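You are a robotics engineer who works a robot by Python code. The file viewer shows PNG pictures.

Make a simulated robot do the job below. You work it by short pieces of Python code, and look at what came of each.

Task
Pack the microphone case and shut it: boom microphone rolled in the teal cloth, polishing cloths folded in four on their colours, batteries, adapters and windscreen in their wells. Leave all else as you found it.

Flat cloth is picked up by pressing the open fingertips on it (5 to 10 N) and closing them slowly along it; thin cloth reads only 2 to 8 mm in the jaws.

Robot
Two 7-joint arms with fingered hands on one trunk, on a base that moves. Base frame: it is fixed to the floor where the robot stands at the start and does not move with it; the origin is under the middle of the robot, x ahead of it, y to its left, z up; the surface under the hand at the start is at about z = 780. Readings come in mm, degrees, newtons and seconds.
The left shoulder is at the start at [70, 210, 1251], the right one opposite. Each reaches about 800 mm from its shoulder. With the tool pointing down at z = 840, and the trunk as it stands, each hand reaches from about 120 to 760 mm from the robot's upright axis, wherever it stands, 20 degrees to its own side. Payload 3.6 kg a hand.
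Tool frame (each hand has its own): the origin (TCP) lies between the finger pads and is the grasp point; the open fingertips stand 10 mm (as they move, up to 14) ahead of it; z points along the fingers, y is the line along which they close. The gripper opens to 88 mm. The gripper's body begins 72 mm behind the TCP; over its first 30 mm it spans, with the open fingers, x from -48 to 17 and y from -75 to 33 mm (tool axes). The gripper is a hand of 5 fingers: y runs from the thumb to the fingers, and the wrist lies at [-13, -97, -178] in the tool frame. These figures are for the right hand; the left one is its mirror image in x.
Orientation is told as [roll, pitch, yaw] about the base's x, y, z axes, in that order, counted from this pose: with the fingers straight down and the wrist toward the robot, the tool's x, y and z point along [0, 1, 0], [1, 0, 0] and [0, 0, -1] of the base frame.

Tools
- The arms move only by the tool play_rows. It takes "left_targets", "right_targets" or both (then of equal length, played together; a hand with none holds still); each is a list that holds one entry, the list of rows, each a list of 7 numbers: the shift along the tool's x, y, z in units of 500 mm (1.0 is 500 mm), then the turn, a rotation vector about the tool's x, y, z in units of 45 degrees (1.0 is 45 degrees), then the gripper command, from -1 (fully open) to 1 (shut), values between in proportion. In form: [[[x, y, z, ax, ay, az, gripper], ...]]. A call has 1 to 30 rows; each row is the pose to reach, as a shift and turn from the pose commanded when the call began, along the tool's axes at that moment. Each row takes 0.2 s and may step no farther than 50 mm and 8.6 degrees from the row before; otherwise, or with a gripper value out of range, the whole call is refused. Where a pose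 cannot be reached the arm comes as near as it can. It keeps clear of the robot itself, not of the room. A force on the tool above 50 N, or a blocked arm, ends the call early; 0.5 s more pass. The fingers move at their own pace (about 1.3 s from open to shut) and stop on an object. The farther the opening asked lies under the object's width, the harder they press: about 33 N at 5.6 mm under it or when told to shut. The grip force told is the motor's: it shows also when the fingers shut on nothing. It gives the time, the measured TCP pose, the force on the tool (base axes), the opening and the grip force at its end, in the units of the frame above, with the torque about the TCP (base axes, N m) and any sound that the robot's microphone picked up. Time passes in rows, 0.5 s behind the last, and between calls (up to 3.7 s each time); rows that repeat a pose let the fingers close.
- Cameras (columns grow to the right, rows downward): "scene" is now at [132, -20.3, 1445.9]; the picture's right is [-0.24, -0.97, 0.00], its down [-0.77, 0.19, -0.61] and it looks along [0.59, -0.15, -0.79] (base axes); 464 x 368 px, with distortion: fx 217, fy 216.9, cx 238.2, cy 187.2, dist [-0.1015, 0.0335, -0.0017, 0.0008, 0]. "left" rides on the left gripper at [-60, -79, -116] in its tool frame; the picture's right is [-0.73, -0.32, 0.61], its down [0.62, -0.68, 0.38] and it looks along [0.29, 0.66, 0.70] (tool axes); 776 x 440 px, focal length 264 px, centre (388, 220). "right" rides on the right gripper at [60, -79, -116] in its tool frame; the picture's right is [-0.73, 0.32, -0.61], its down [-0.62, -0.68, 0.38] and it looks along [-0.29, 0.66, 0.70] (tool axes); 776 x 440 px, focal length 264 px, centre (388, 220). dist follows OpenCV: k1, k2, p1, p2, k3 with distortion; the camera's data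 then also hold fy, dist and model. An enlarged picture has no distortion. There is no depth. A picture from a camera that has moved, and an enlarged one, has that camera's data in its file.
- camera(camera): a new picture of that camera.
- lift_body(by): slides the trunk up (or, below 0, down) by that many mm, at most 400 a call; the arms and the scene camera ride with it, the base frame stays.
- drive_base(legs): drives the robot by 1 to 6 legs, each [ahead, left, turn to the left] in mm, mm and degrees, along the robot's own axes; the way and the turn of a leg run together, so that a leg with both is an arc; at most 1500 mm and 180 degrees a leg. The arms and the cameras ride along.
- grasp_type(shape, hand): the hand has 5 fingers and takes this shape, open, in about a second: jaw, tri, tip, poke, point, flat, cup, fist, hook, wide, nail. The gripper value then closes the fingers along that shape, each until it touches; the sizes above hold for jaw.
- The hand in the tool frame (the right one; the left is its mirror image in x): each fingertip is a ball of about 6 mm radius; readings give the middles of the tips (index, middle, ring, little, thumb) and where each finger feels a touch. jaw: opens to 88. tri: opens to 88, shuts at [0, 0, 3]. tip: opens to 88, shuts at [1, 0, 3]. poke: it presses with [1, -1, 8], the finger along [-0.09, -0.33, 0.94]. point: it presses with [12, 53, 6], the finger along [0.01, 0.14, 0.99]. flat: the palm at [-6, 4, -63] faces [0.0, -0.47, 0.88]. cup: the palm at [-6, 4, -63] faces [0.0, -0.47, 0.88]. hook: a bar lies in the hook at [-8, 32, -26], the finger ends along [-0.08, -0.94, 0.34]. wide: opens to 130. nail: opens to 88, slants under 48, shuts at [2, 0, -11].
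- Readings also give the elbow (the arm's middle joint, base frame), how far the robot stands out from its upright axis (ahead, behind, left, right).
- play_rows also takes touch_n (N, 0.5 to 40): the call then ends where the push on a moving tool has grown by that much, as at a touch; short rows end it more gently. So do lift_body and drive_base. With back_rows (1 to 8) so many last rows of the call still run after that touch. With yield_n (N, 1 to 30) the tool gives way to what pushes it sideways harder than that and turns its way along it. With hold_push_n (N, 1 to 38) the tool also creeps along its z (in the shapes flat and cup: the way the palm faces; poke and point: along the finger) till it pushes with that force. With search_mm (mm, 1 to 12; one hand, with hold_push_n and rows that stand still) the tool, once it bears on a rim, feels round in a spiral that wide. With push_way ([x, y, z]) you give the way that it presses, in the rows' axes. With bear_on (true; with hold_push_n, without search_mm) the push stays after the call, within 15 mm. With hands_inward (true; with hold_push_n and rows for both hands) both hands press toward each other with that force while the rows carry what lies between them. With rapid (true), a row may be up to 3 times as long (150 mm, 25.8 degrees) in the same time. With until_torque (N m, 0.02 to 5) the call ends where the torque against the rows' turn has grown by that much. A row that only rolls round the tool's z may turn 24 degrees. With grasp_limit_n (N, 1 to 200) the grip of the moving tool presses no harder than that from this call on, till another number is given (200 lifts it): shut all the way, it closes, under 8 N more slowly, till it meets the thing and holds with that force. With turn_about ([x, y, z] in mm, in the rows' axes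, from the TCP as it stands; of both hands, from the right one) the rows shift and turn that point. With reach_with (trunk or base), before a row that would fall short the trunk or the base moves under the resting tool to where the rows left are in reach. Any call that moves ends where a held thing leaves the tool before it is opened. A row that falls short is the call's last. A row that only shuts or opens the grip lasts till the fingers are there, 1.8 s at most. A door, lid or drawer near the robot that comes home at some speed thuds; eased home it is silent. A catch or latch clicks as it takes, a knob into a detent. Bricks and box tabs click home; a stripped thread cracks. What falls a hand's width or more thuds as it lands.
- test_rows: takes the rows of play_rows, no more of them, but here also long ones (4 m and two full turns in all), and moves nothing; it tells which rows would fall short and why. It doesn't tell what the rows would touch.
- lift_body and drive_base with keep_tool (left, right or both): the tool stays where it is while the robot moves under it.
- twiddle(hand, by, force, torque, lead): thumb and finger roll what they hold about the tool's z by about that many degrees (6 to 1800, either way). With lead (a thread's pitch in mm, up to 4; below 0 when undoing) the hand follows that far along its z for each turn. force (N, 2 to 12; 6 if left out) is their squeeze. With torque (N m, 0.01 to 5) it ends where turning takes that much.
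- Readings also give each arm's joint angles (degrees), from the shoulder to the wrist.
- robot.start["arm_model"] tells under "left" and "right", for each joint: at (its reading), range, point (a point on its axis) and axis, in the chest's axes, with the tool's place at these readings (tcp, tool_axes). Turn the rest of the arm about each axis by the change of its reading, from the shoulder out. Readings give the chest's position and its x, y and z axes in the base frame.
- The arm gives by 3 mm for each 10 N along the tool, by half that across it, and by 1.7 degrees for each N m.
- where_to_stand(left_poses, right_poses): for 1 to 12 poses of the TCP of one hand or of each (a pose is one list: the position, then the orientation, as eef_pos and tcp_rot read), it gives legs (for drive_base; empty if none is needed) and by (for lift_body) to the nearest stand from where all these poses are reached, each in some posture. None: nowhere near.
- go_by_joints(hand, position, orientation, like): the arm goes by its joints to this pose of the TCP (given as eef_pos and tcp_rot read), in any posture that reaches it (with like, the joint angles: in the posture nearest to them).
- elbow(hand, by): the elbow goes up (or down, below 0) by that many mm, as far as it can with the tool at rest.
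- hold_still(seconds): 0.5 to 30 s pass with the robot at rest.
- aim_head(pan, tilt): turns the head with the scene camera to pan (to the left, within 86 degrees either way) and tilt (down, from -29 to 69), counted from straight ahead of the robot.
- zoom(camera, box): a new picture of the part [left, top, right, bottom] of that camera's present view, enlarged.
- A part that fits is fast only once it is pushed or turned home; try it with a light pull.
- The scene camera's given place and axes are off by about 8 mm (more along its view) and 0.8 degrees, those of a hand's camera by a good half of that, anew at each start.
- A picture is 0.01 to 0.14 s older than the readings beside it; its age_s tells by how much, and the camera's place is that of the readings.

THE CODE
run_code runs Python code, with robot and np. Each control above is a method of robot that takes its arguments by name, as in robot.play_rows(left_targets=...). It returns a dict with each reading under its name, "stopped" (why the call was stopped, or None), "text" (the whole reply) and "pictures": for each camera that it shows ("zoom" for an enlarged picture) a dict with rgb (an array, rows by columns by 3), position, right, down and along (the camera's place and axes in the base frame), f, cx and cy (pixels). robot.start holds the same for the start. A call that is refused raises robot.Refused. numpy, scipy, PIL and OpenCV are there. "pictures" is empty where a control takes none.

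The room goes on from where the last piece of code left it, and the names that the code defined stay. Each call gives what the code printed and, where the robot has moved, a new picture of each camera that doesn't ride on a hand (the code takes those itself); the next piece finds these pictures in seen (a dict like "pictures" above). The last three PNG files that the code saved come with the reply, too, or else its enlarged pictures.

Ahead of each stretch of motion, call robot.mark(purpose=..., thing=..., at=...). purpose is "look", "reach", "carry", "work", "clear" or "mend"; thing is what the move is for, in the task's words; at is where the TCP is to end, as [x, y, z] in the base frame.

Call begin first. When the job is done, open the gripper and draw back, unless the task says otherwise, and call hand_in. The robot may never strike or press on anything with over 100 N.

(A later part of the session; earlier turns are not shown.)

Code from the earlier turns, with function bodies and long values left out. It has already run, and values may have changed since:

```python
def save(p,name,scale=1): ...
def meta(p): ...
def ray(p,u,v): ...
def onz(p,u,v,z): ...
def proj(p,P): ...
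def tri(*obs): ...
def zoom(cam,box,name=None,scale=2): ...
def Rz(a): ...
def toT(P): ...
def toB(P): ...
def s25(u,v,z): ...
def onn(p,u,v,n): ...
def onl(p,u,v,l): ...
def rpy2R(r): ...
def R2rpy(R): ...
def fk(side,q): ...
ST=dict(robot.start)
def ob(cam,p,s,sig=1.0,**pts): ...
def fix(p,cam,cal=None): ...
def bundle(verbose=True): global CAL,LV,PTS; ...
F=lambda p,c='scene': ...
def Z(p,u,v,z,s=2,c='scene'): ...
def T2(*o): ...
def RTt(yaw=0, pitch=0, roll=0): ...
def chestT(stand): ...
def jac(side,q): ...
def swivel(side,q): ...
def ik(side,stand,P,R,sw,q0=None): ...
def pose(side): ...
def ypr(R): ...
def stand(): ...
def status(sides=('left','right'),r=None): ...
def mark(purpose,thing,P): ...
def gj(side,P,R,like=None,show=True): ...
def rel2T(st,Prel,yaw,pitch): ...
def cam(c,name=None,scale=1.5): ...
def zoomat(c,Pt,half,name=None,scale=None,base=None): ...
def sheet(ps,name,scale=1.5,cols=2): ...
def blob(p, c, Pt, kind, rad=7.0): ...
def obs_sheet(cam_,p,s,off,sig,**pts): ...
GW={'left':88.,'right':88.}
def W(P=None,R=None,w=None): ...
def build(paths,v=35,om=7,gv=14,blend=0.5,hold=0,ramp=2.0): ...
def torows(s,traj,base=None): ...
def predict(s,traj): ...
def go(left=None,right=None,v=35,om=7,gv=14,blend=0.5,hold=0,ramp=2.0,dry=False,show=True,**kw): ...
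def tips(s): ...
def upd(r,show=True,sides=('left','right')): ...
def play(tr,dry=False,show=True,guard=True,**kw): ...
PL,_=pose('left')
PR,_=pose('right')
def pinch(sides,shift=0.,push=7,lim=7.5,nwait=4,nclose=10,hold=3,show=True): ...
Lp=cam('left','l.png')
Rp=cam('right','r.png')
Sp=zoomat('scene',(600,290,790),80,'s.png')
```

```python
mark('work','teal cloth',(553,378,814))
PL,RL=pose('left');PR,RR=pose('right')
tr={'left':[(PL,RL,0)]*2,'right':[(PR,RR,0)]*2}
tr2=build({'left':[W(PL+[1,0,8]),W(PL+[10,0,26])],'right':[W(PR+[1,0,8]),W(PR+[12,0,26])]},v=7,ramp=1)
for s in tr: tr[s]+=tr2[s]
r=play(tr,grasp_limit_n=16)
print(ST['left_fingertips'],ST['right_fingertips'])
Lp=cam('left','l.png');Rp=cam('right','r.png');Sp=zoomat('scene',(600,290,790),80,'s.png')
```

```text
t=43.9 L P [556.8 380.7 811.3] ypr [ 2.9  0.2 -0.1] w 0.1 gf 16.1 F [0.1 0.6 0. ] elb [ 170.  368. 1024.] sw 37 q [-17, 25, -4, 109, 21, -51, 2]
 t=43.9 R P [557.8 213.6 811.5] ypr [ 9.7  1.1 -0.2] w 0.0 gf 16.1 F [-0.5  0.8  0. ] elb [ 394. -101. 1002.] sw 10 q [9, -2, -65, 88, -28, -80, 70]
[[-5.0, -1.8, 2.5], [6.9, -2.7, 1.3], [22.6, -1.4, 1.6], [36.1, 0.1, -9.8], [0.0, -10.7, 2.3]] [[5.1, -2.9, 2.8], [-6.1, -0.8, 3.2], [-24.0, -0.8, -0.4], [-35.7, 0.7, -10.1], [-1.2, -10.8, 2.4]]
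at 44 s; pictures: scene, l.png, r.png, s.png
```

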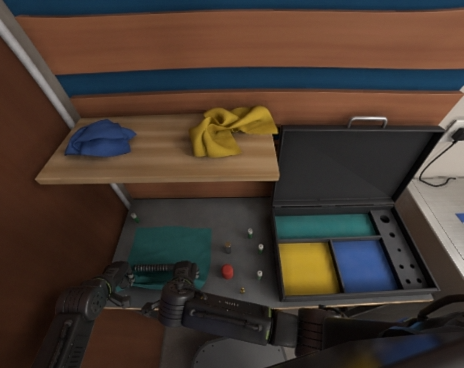

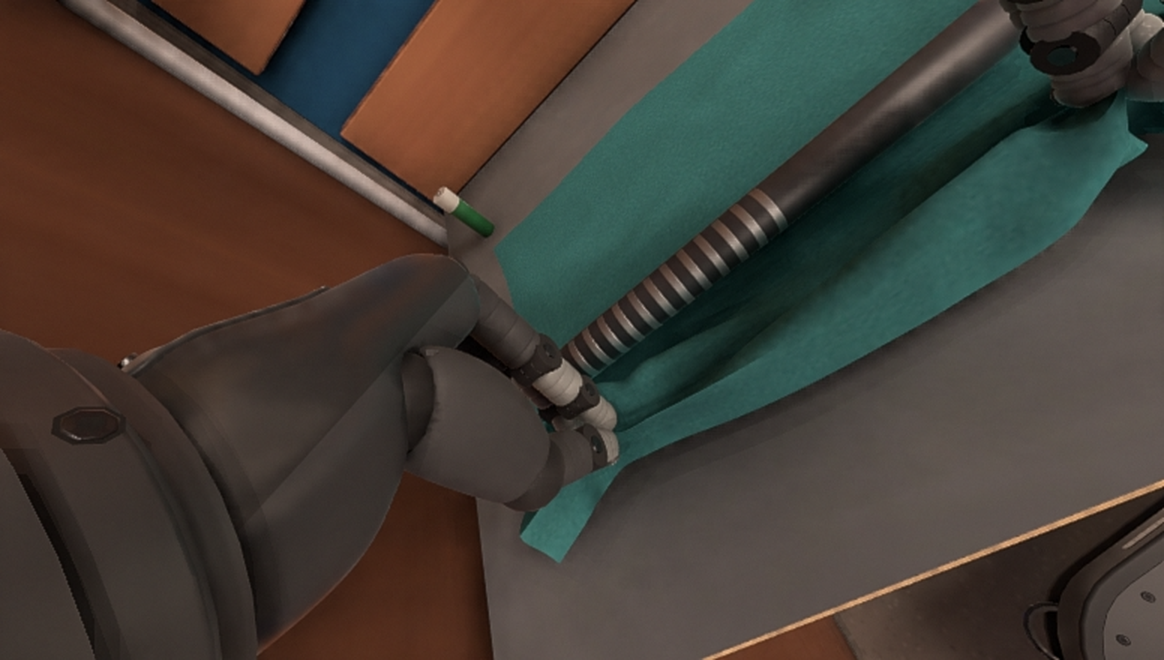

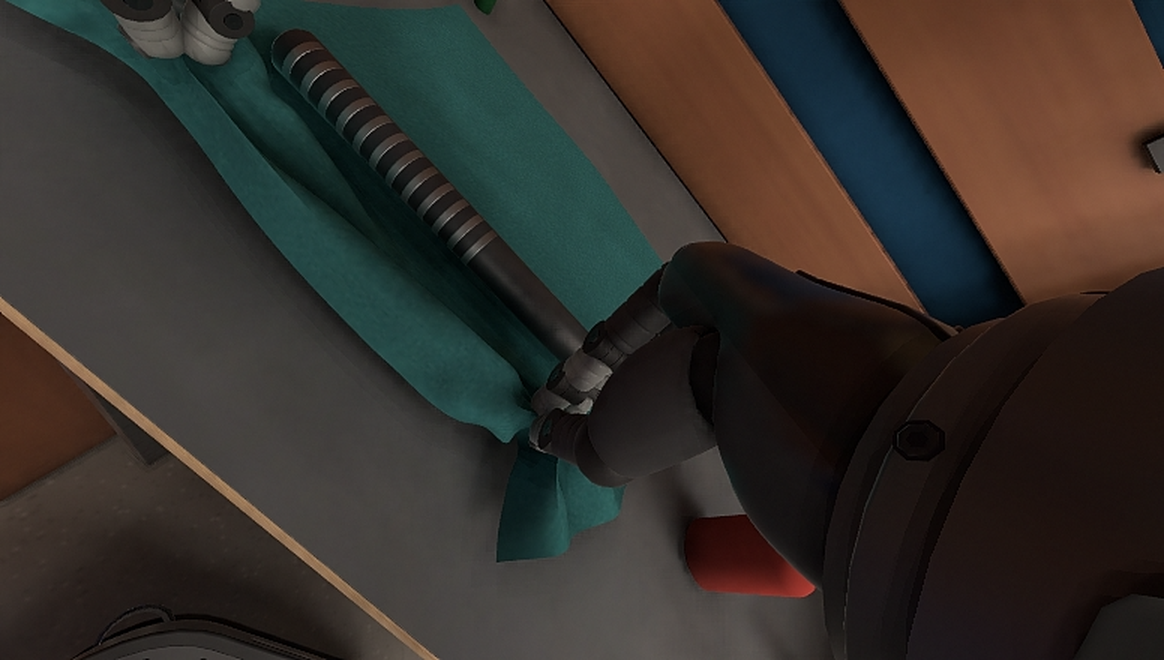

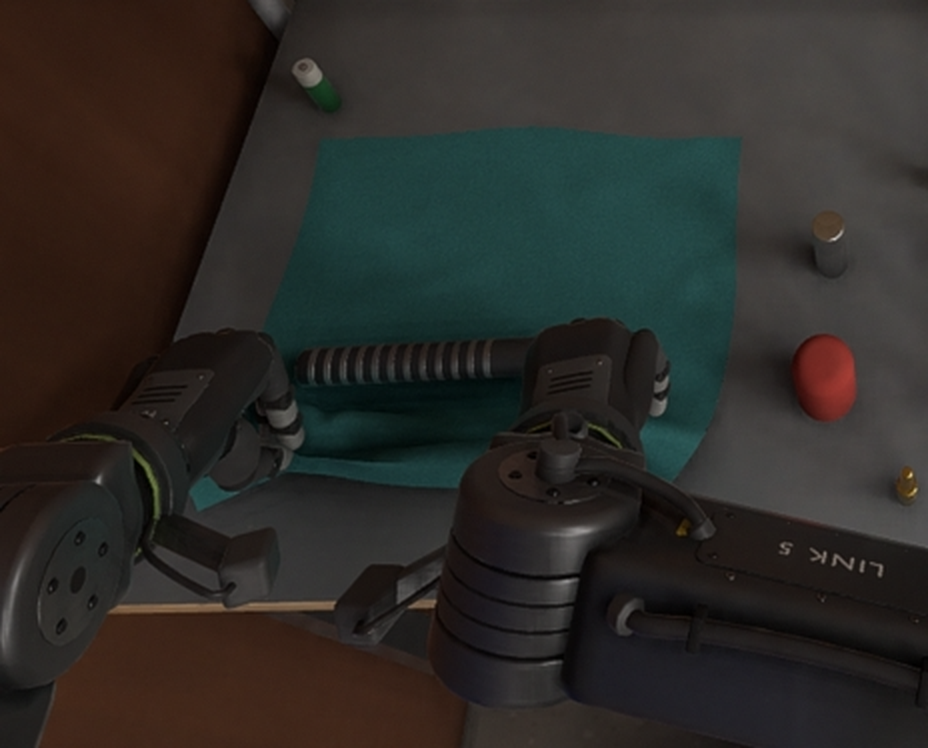

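```python
mark('work','teal cloth',(622,380,818))
wl=[W((572,381,824)),W((598,381,828)),W((622,381,818))];wr=[W((576,213,824),RTt(12,2)),W((604,213,828)),W((628,213,818))]
go(left=wl,right=wr,v=10,dry=True)
r=go(left=wl,right=wr,v=10)
Lp=cam('left','l.png');Rp=cam('right','r.png');Sp=zoomat('scene',(620,290,790),80,'s.png')
```

```text
10 rows; reach ok
  left elbow l range 370.0 373.0 end elb [ 231.  370. 1012.] sw 30.0 maxerr 0.0 q [ -4.  22.  -8. 101.  20. -55.   2.]
  right elbow l range -105.0 -98.0 end elb [ 435.  -98. 1010.] sw 18.0 maxerr 0.0 q [ 16.  -1. -60.  83. -21. -74.  65.]
 t=46.3 L P [622.7 381.2 818.2] ypr [ 2.9  0.2 -0.1] w 0.1 gf 16.3 F [-0.3  0.6  0.2] elb [ 230.  368. 1015.] sw 31 q [-5, 22, -8, 101, 20, -55, 2]
 t=46.3 R P [628.3 213.1 818.7] ypr [11.9  2.1 -0. ] w 0.0 gf 16.1 F [-1.  -0.1  0.4] elb [ 432.  -98. 1006.] sw 17 q [16, -1, -59, 84, -22, -74, 64]
at 46 s; pictures: scene, l.png, r.png, s.png
```

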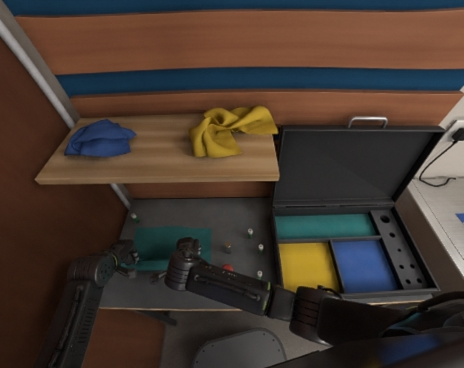

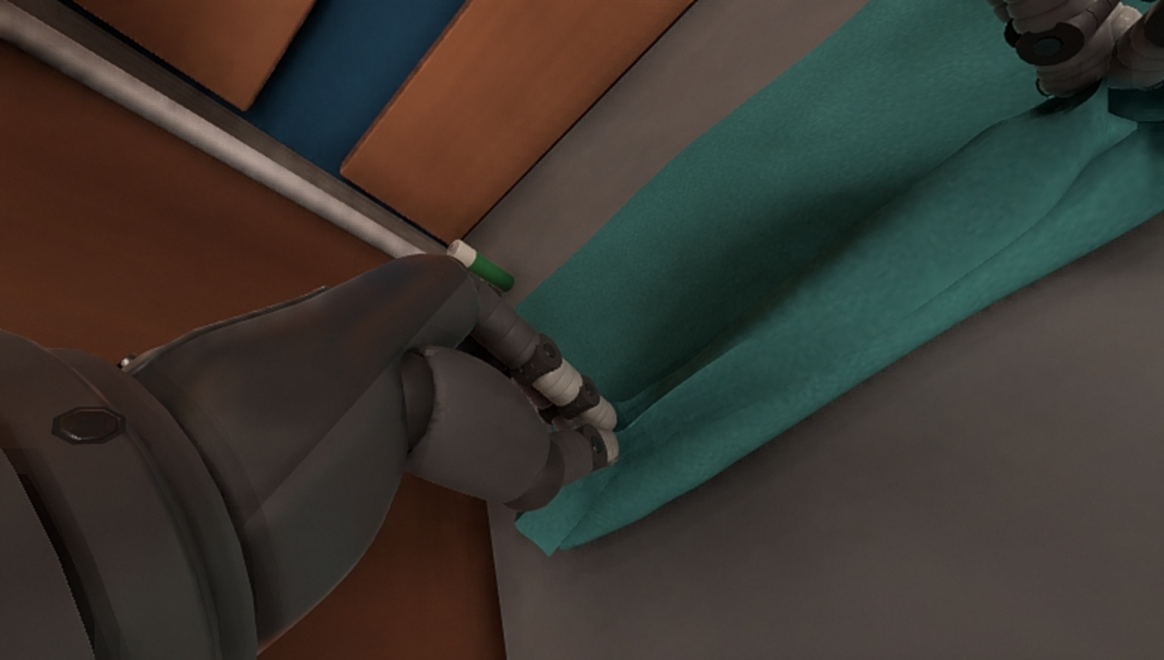

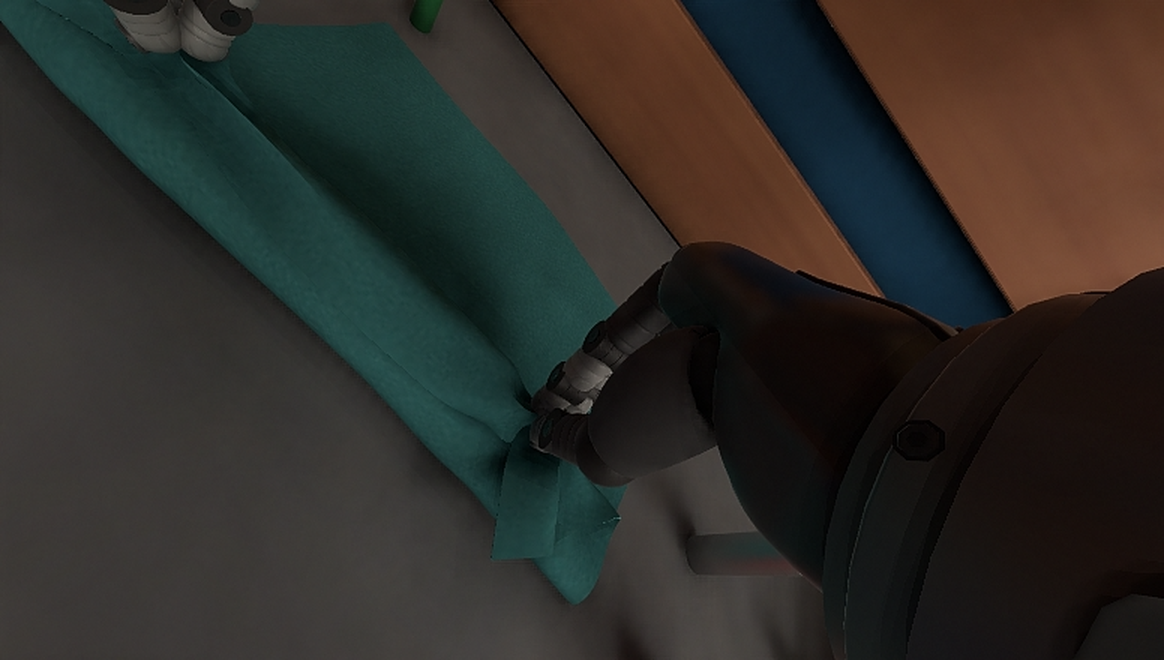

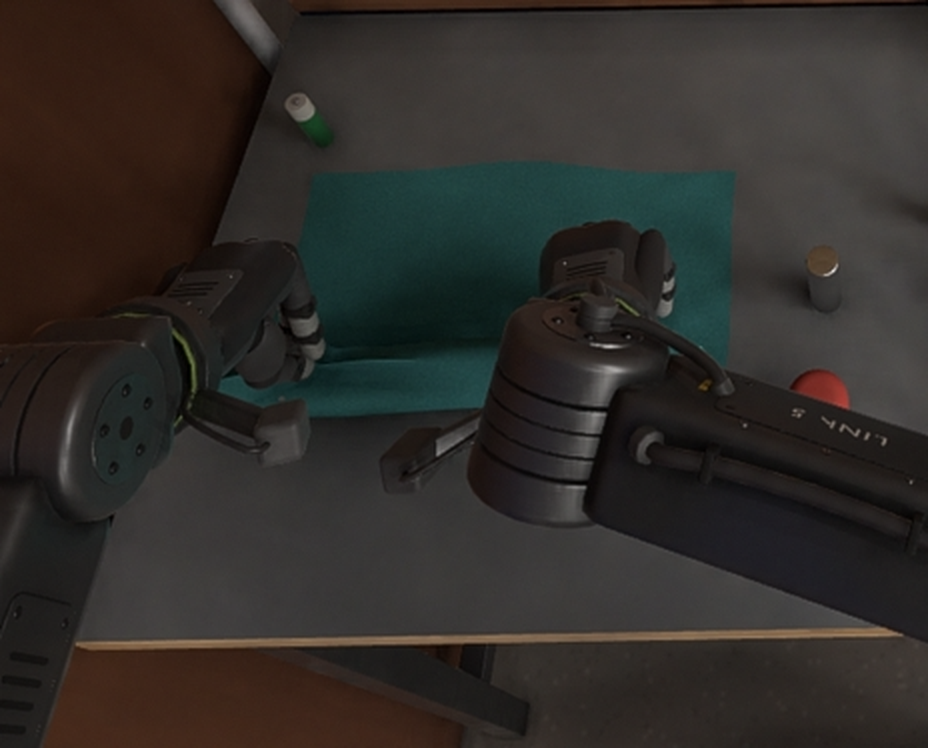

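```python
mark('work','teal cloth',(648,381,796))
wl=[W((638,382,808)),W((648,382,796))];wr=[W((644,212,808)),W((654,212,796))]
r=go(left=wl,right=wr,v=8)
Lp=cam('left','l.png');Rp=cam('right','r.png');Sp=zoomat('scene',(620,290,790),80,'s.png')
```

```text
t=48.1 L P [647.5 382.1 796. ] ypr [ 2.9  0.2 -0.1] w 0.1 gf 15.5 F [ 0.5 -0.   0.8] elb [ 258.  365. 1014.] sw 29 q [1, 20, -10, 92, 20, -51, 0]
 t=48.1 R P [653.  210.8 796.3] ypr [11.9  2.1 -0. ] w 0.0 gf 16.3 F [-0.8  0.4  1.1] elb [ 448.  -93. 1013.] sw 20 q [19, -2, -59, 76, -20, -68, 66]
at 48 s; pictures: scene, l.png, r.png, s.png
```

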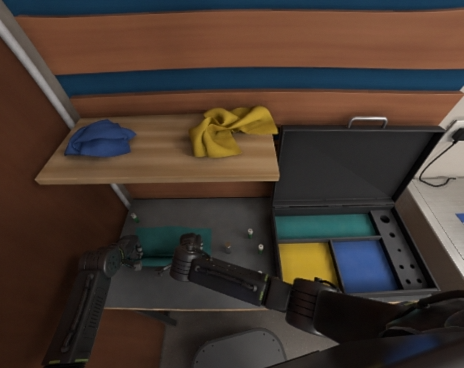

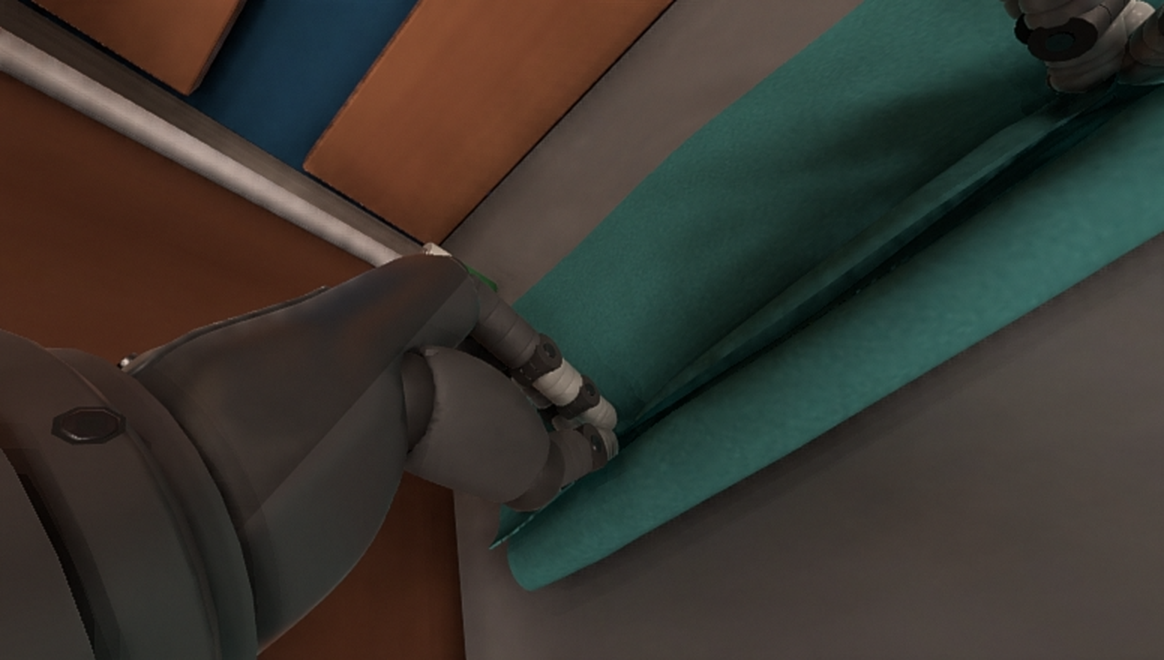

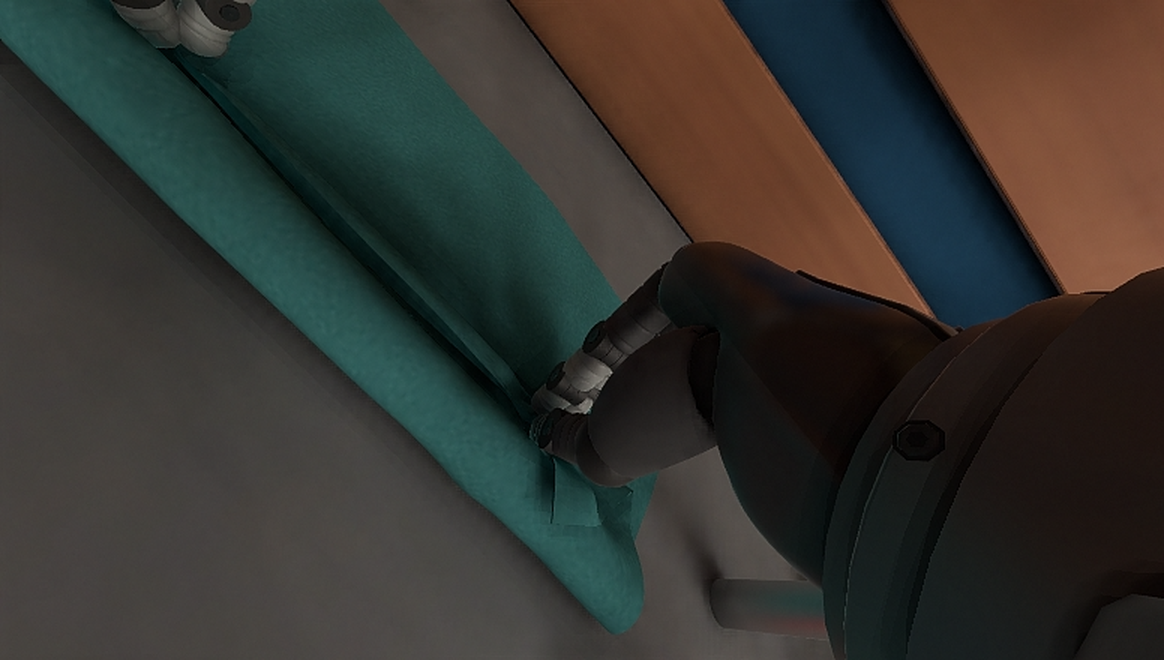

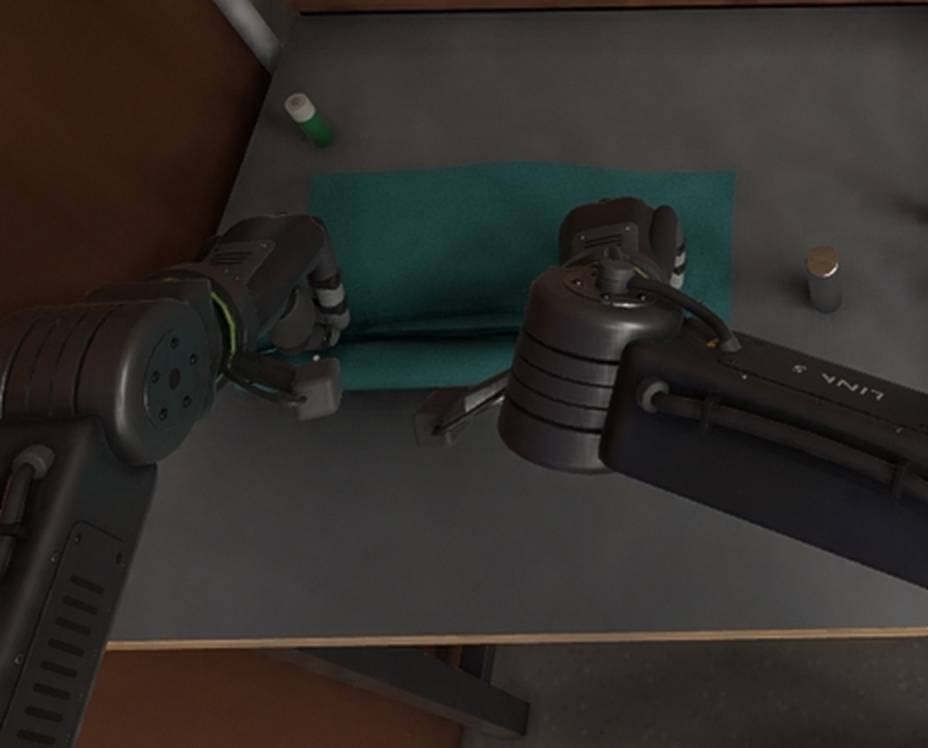

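```python
mark('clear','teal cloth',(672,378,835))
r=go(left=[W((660,382,797),None,22),W((672,382,803),None,26),W((672,378,835),None,40)],v=10,gv=8)
Lp=cam('left','l.png');Rp=cam('right','r.png');Sp=zoomat('scene',(620,290,790),80,'s.png')
```

```text
t=50.6 L P [672.1 376.7 835.2] ypr [ 2.9  0.2 -0.1] w 38.7 gf 0.0 F [-0.7 -0.5 -0.6] elb [ 278.  368. 1011.] sw 27 q [5, 20, -11, 95, 19, -58, 2]
at 51 s; pictures: scene, l.png, r.png, s.png
```

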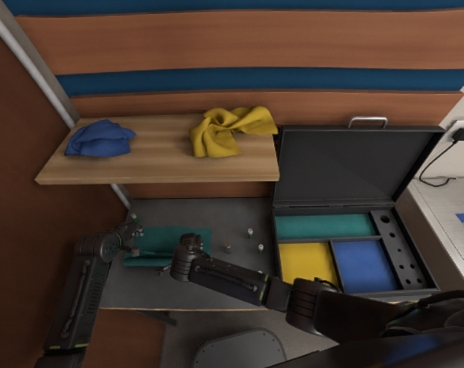

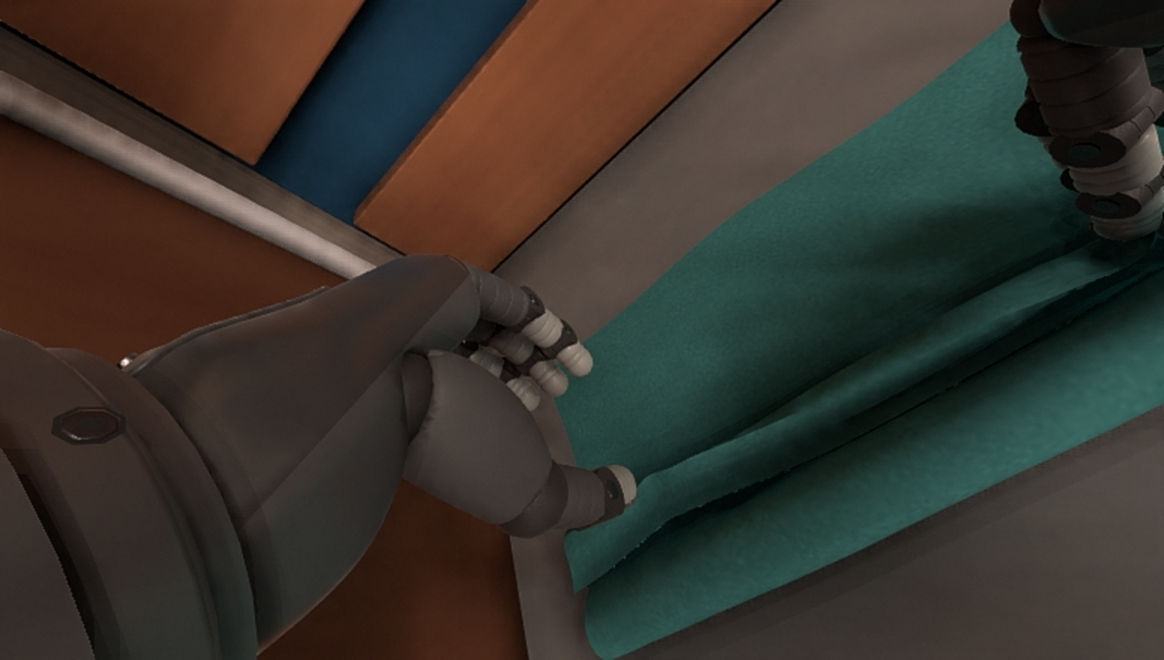

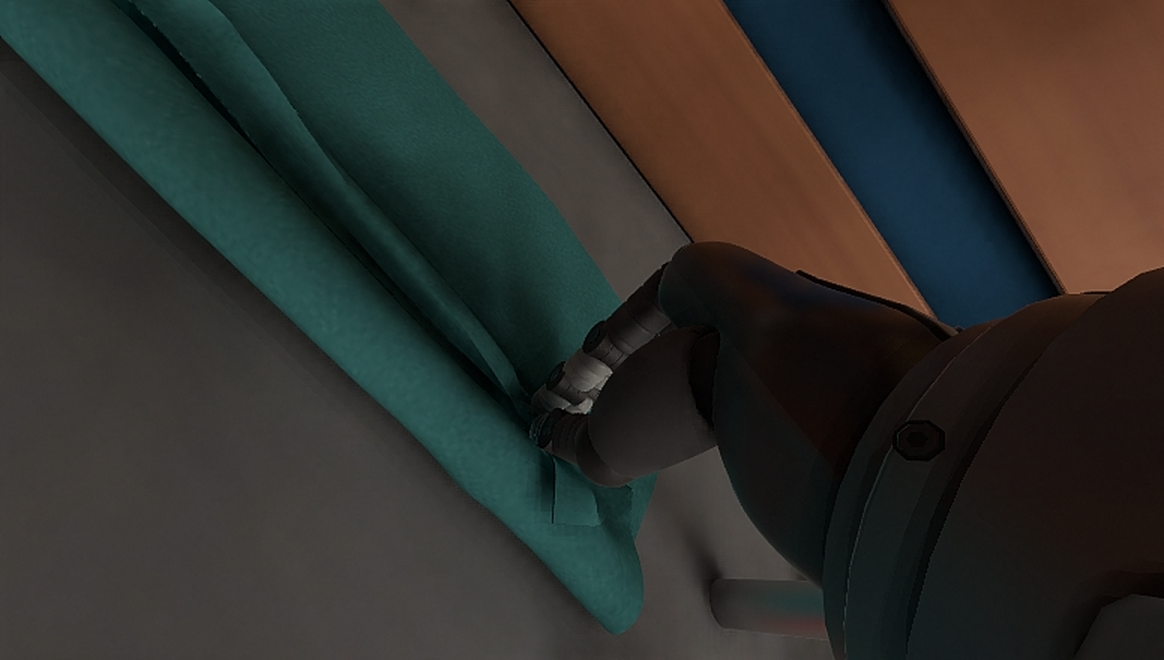

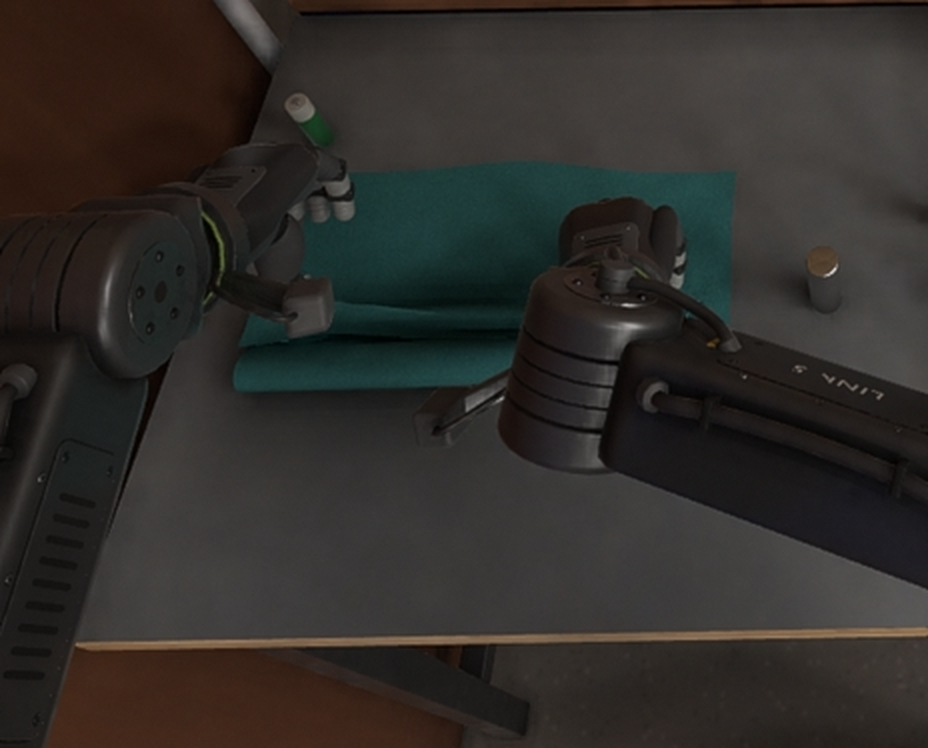

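```python
mark('clear','teal cloth',(640,60,905))
wr=[W((665,213,797),None,22),W((677,215,803),None,26),W((677,212,850),None,40),W((660,150,890),RTt(25,10),50),W((640,60,905),RTt(30,15),50)]
go(right=wr,v=[10,10,20,35,35],gv=8,dry=True)
r=go(right=wr,v=[10,10,20,35,35],gv=8)
Lp=cam('left','l.png');Rp=cam('right','r.png');Sp=zoomat('scene',(650,290,790),65,'s.png')
```

```text
14 rows; reach ok
  right elbow l range -299.0 -85.0 end elb [ 436. -299. 1046.] sw 45.0 maxerr 0.0 q [  9.  37. -55. 124. -11. -61.  54.]
 t=53.9 R P [640.2  60.  904.5] ypr [30.1 15.3  0.3] w 47.8 gf 0.1 F [-0.   0.1 -0.1] elb [ 443. -304. 1049.] sw 47 q [10, 38, -57, 124, -12, -60, 56]
at 54 s; pictures: scene, l.png, r.png, s.png
```

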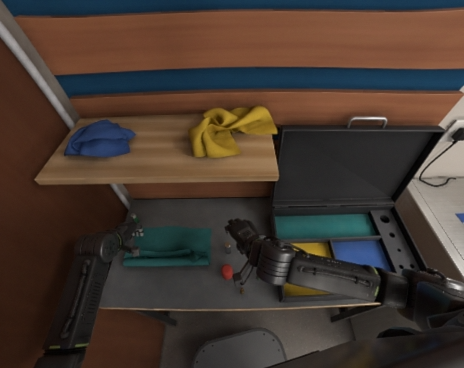

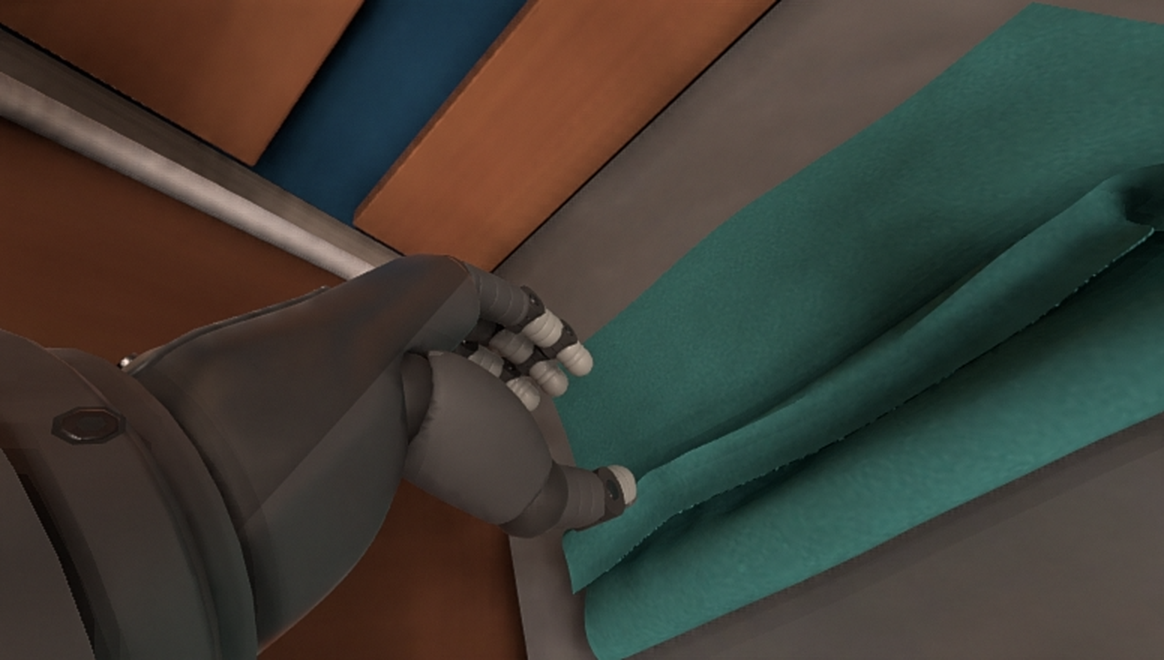

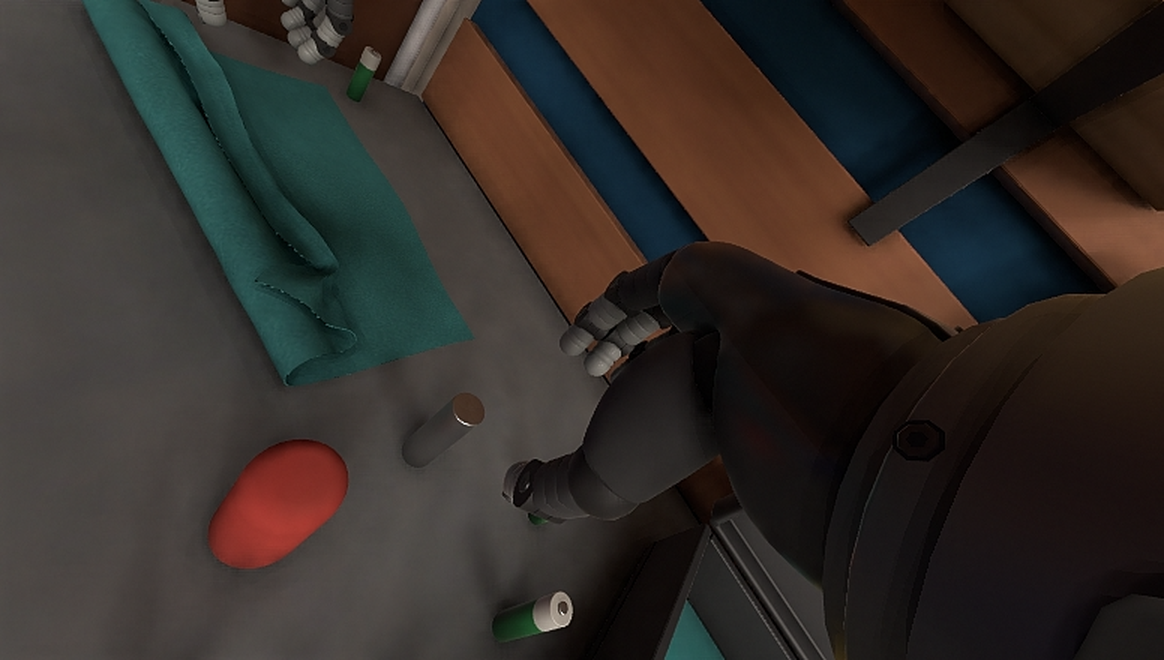

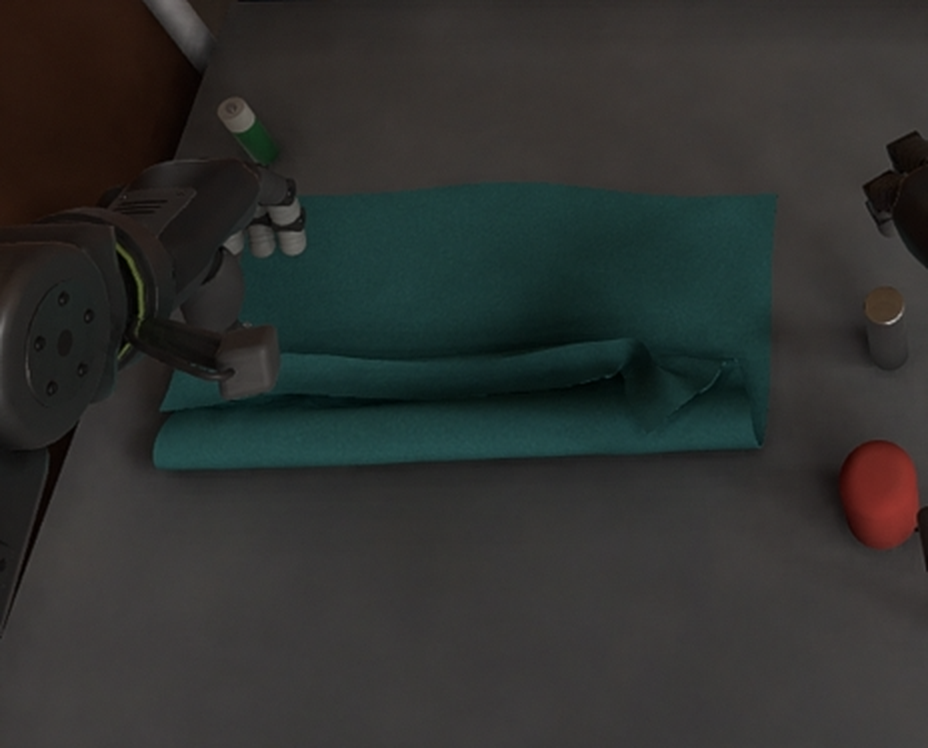

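```python
zr=zoom('right',[110,110,330,270],'a.png',1.5)
print('near boundary',[Z(Sp,u,v,789).round() for u,v in[(157,465),(300,466),(450,462),(600,455),(760,448)]])
print('far edge',[Z(Sp,u,v,781).round() for u,v in[(310,196),(500,183),(777,195)]])
print('right corner',T2((Sp,'scene',2,649,431),(Rp,'right',1.5,256,281)))
print('hem end',T2((Sp,'scene',2,617,374),(Rp,'right',1.5,325,270),(Lp,'left',1.5,1155,228)))
print('left corner',T2((Sp,'scene',2,160,411),(Lp,'left',1.5,575,594)))
print('right fold',T2((Sp,'scene',2,761,447),(Rp,'right',1.5,288,386)))
print('right hem',T2((Sp,'scene',2,737,360),(Rp,'right',1.5,355,343)))
```

```text
near boundary [array([601., 433., 789.]), array([599., 366., 789.]), array([600., 296., 789.]), array([602., 225., 789.]), array([604., 150., 789.])]
far edge [array([744., 402., 781.]), array([750., 302., 781.]), array([741., 152., 781.])]
right corner (array([608.6, 201.1, 800.7]), [0.6, 0.6])
hem end (array([643.4, 217.5, 791.2]), [5.4, 7.1, 2.8])
left corner (array([625.7, 439.8, 789.1]), [0.8, 0.8])
right fold (array([609.9, 151.5, 775.7]), [0.5, 0.5])
right hem (array([650.2, 165.9, 781.4]), [0.0, 0.0])
at 54 s; pictures: a.png
```

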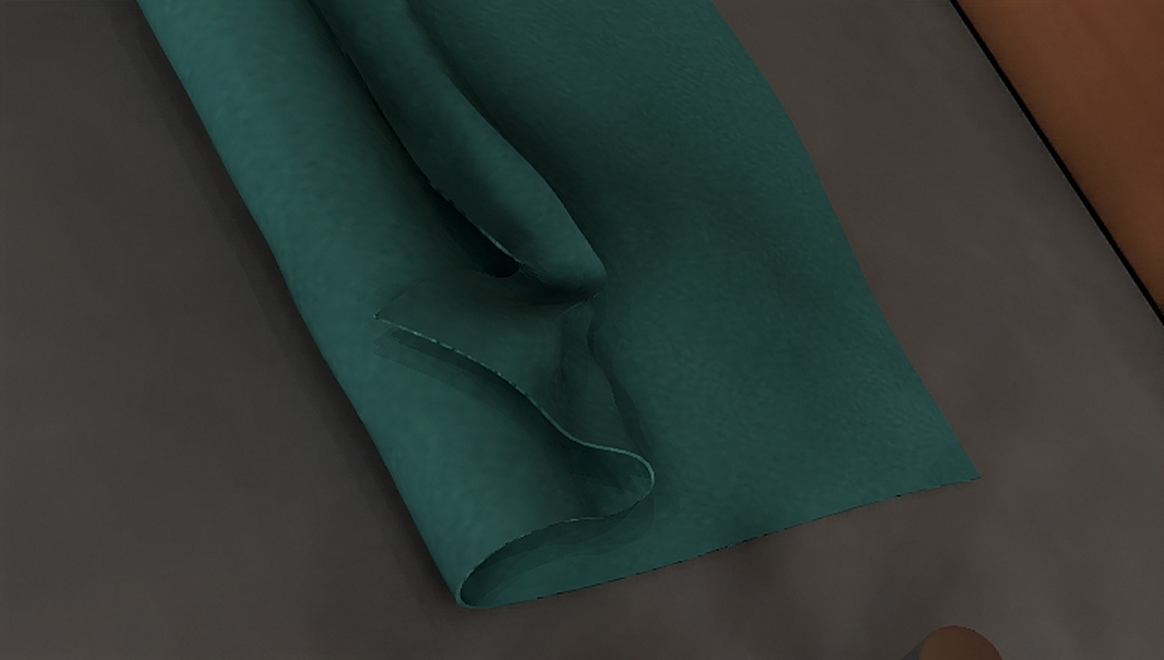

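```python
wl=[W((625,315,838),RTt(0,4),38),W((608,297,815),RTt(1,4),36),W((608,297,794),None,36)]
tr=build({'left':wl},v=[25,20,8]);play(tr,dry=True)
for pt in(-15,-25,-35):
    for sw in(20,40): 
        q,e,E,s=ik('left',stand(),(555,297,796),RTt(1,pt),sw);print(pt,q.round(),round(e,1),E.round(),round(s))
mark('reach','boom microphone in the teal cloth',(608,297,794))
r=play(tr,touch_n=4) if False else play(tr)
Lp=cam('left','l.png');zr=zoom('right',[40,0,330,270],'a.png',1.5)
```

```text
10 rows; reach ok
  left elbow l range 320.0 366.0 end elb [ 208.  320. 1000.] sw 18.0 maxerr 0.0 q [-11.  14. -14. 103.   7. -48.   6.]
-15 [ -9.  16. -15. 107.  10. -72.   7.] 0.0 [ 216.  331. 1002.] 20
-15 [ -2.  30. -30. 107.  16. -68.  24.] 0.0 [ 232.  402. 1027.] 40
-25 [  0.  22. -24. 102.  17. -81.  14.] 1.0 [ 255.  367. 1011.] 29
-25 [  5.  29. -33. 102.  22. -78.  23.] 0.0 [ 266.  402. 1026.] 40
-35 [ 19.  34. -49.  94.  36. -81.  30.] 1.6 [ 318.  434. 1055.] 54
-35 [ 20.  34. -50.  94.  36. -81.  31.] 0.7 [ 319.  436. 1056.] 55
 t=56.5 L P [608.8 295.8 794.8] ypr [1.2 4.  0. ] w 36.8 gf 0.0 F [2.3 0.1 2.3] elb [ 207.  317. 1000.] sw 18 q [-11, 14, -14, 103, 7, -48, 6]
at 57 s; pictures: scene, l.png, a.png
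```

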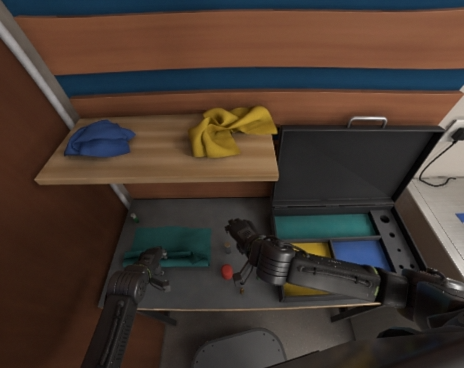

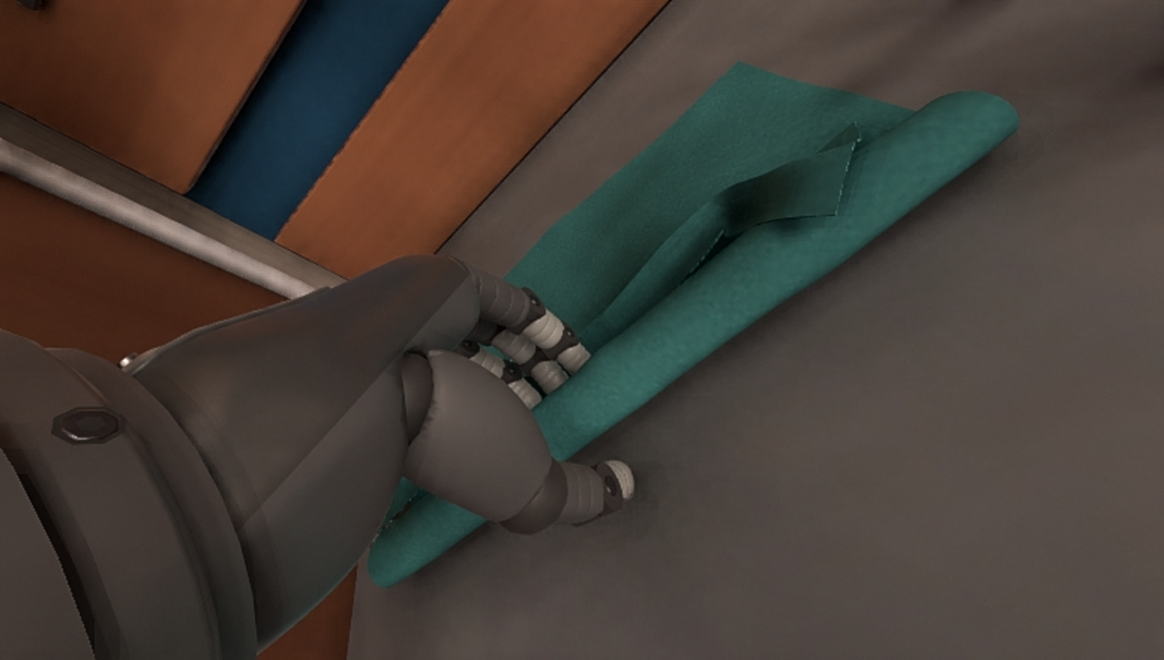

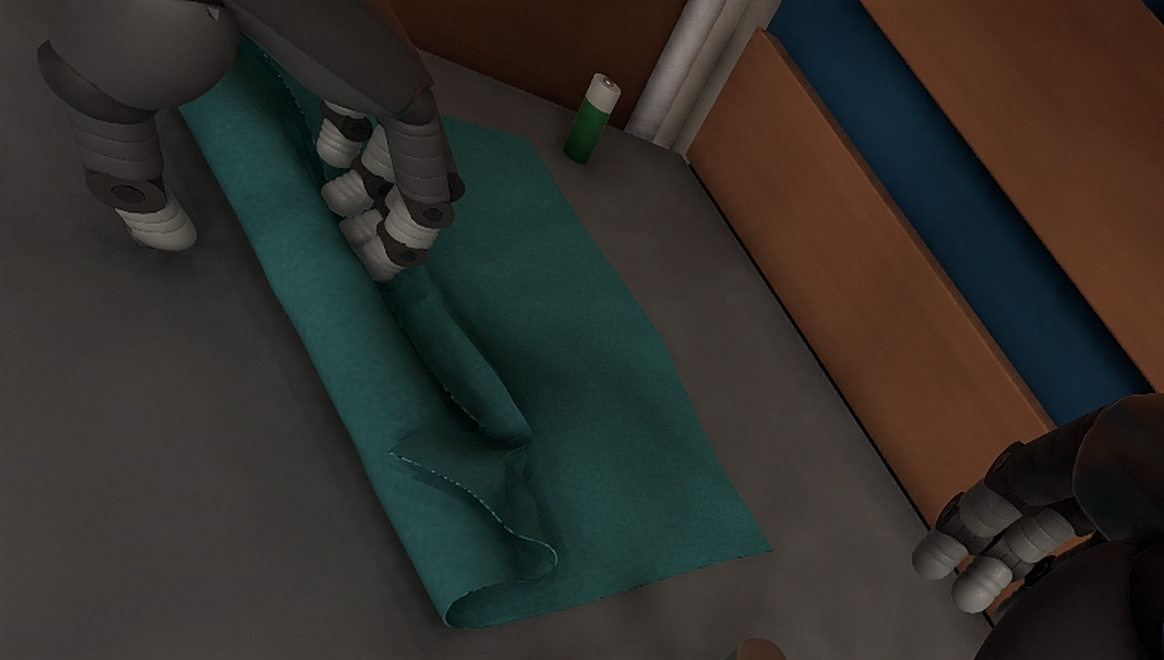

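```python
mark('work','boom microphone in the teal cloth',(612,296,793.5))
r=go(left=[W((612,296,793.5),RTt(1,3),34),W(None,None,0)],v=4,gv=17,hold=2,grasp_limit_n=20)
print(ST['left_fingertips'])
Lp=cam('left','l.png');zr=zoom('right',[40,0,330,270],'a.png',1.5)
```

```text
extra {'left_mean force': [2.61, 0.3, 3.69], 'right_mean force': [-0.19, -0.02, 0.09]}
 t=59.8 L P [612.7 295.9 795. ] ypr [1.1 2.8 0.1] w 13.9 gf 19.6 F [2.1 1.6 4.1] elb [ 213.  320. 1001.] sw 18 q [-9, 14, -14, 102, 7, -50, 6]
   touch left [[-5.9, 10.1, 4.3], [8.9, 9.6, 4.5], None, None, [-1.0, -10.6, 3.4]]
[[-4.6, 15.2, 3.7], [8.9, 14.2, 3.5], [22.9, 13.8, 0.8], [36.2, 8.9, -9.6], [-0.7, -16.7, 3.6]]
at 60 s; pictures: scene, l.png, a.png
```

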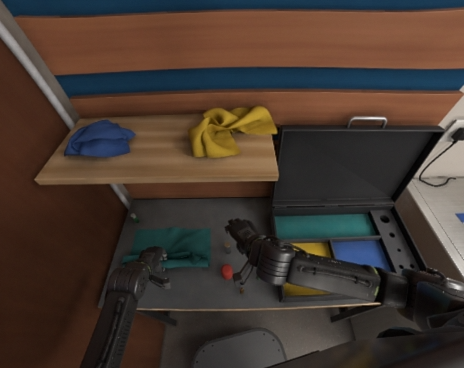

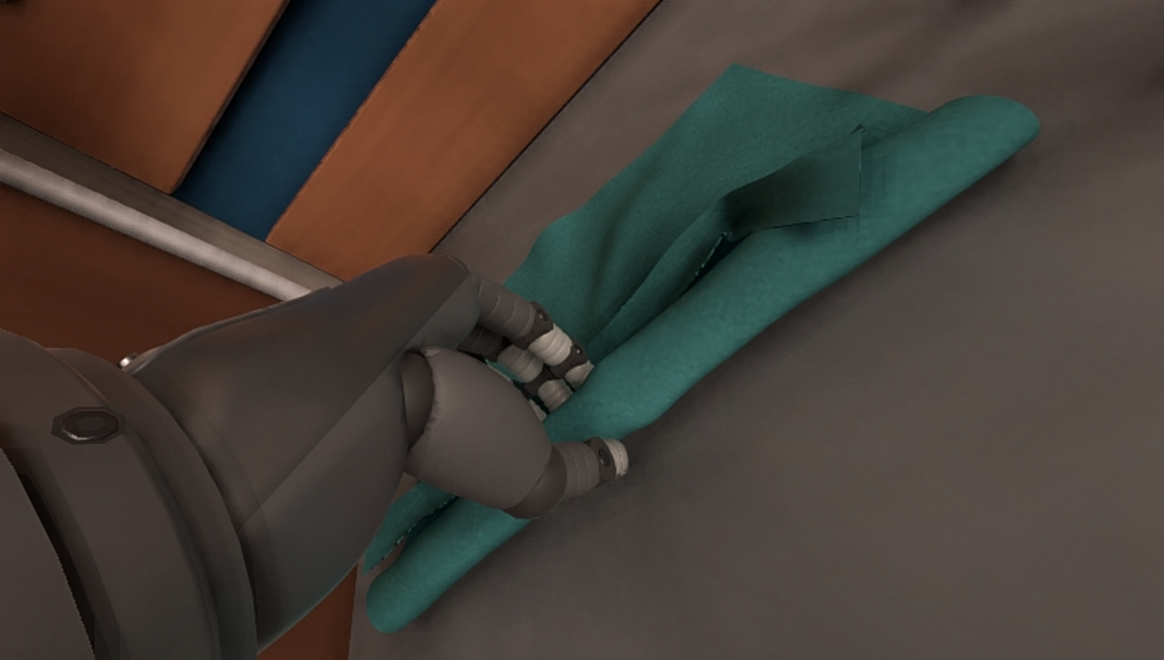

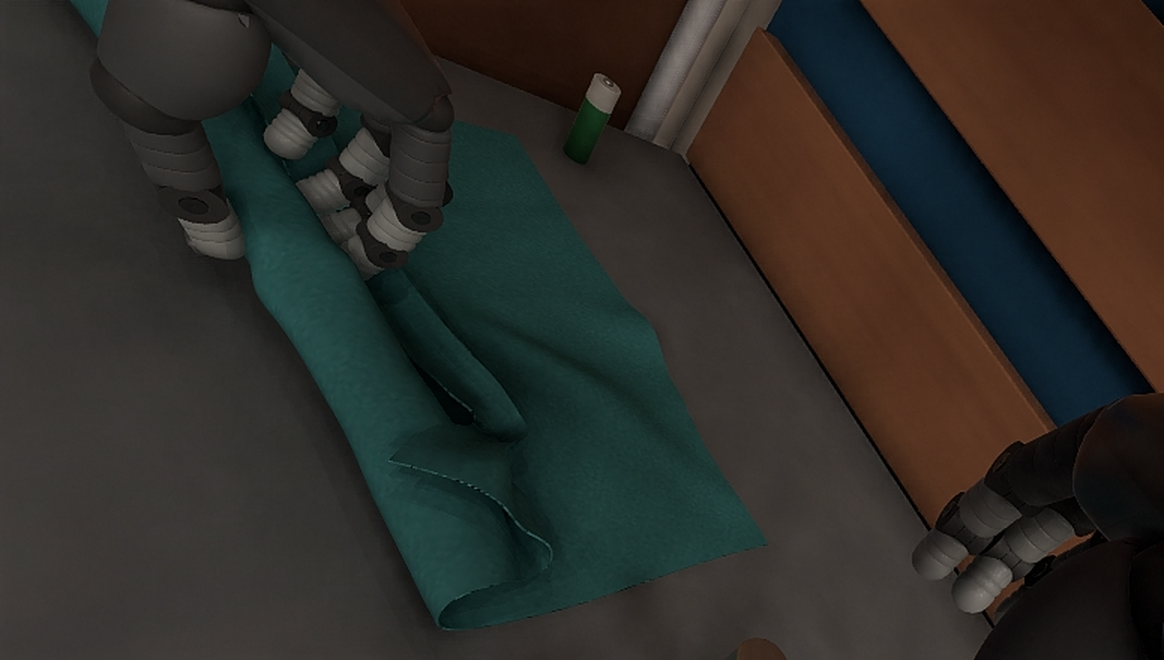

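```python
mark('work','boom microphone in the teal cloth',(530,296,820))
r=go(left=[W((608,296,806)),W((585,296,818),RTt(1,5)),W((530,296,820),RTt(1,6))],v=[6,12,15])
Lp=cam('left','l.png');Rp=cam('right','r.png');Sp=zoomat('scene',(600,290,790),70,'s.png')
```

```text
t=62.9 L P [528.9 297.2 817.2] ypr [ 1.   5.9 -0.2] w 11.3 gf 19.7 F [-1.  -0.2 -1.5] elb [ 124.  325. 1027.] sw 24 q [-27, 19, -10, 118, 6, -45, 8]
   touch left [[-7.0, 9.6, 4.0], [8.6, 6.1, 4.1], None, None, [-3.4, -12.8, 2.5]]
at 63 s; pictures: scene, l.png, r.png, s.png
```

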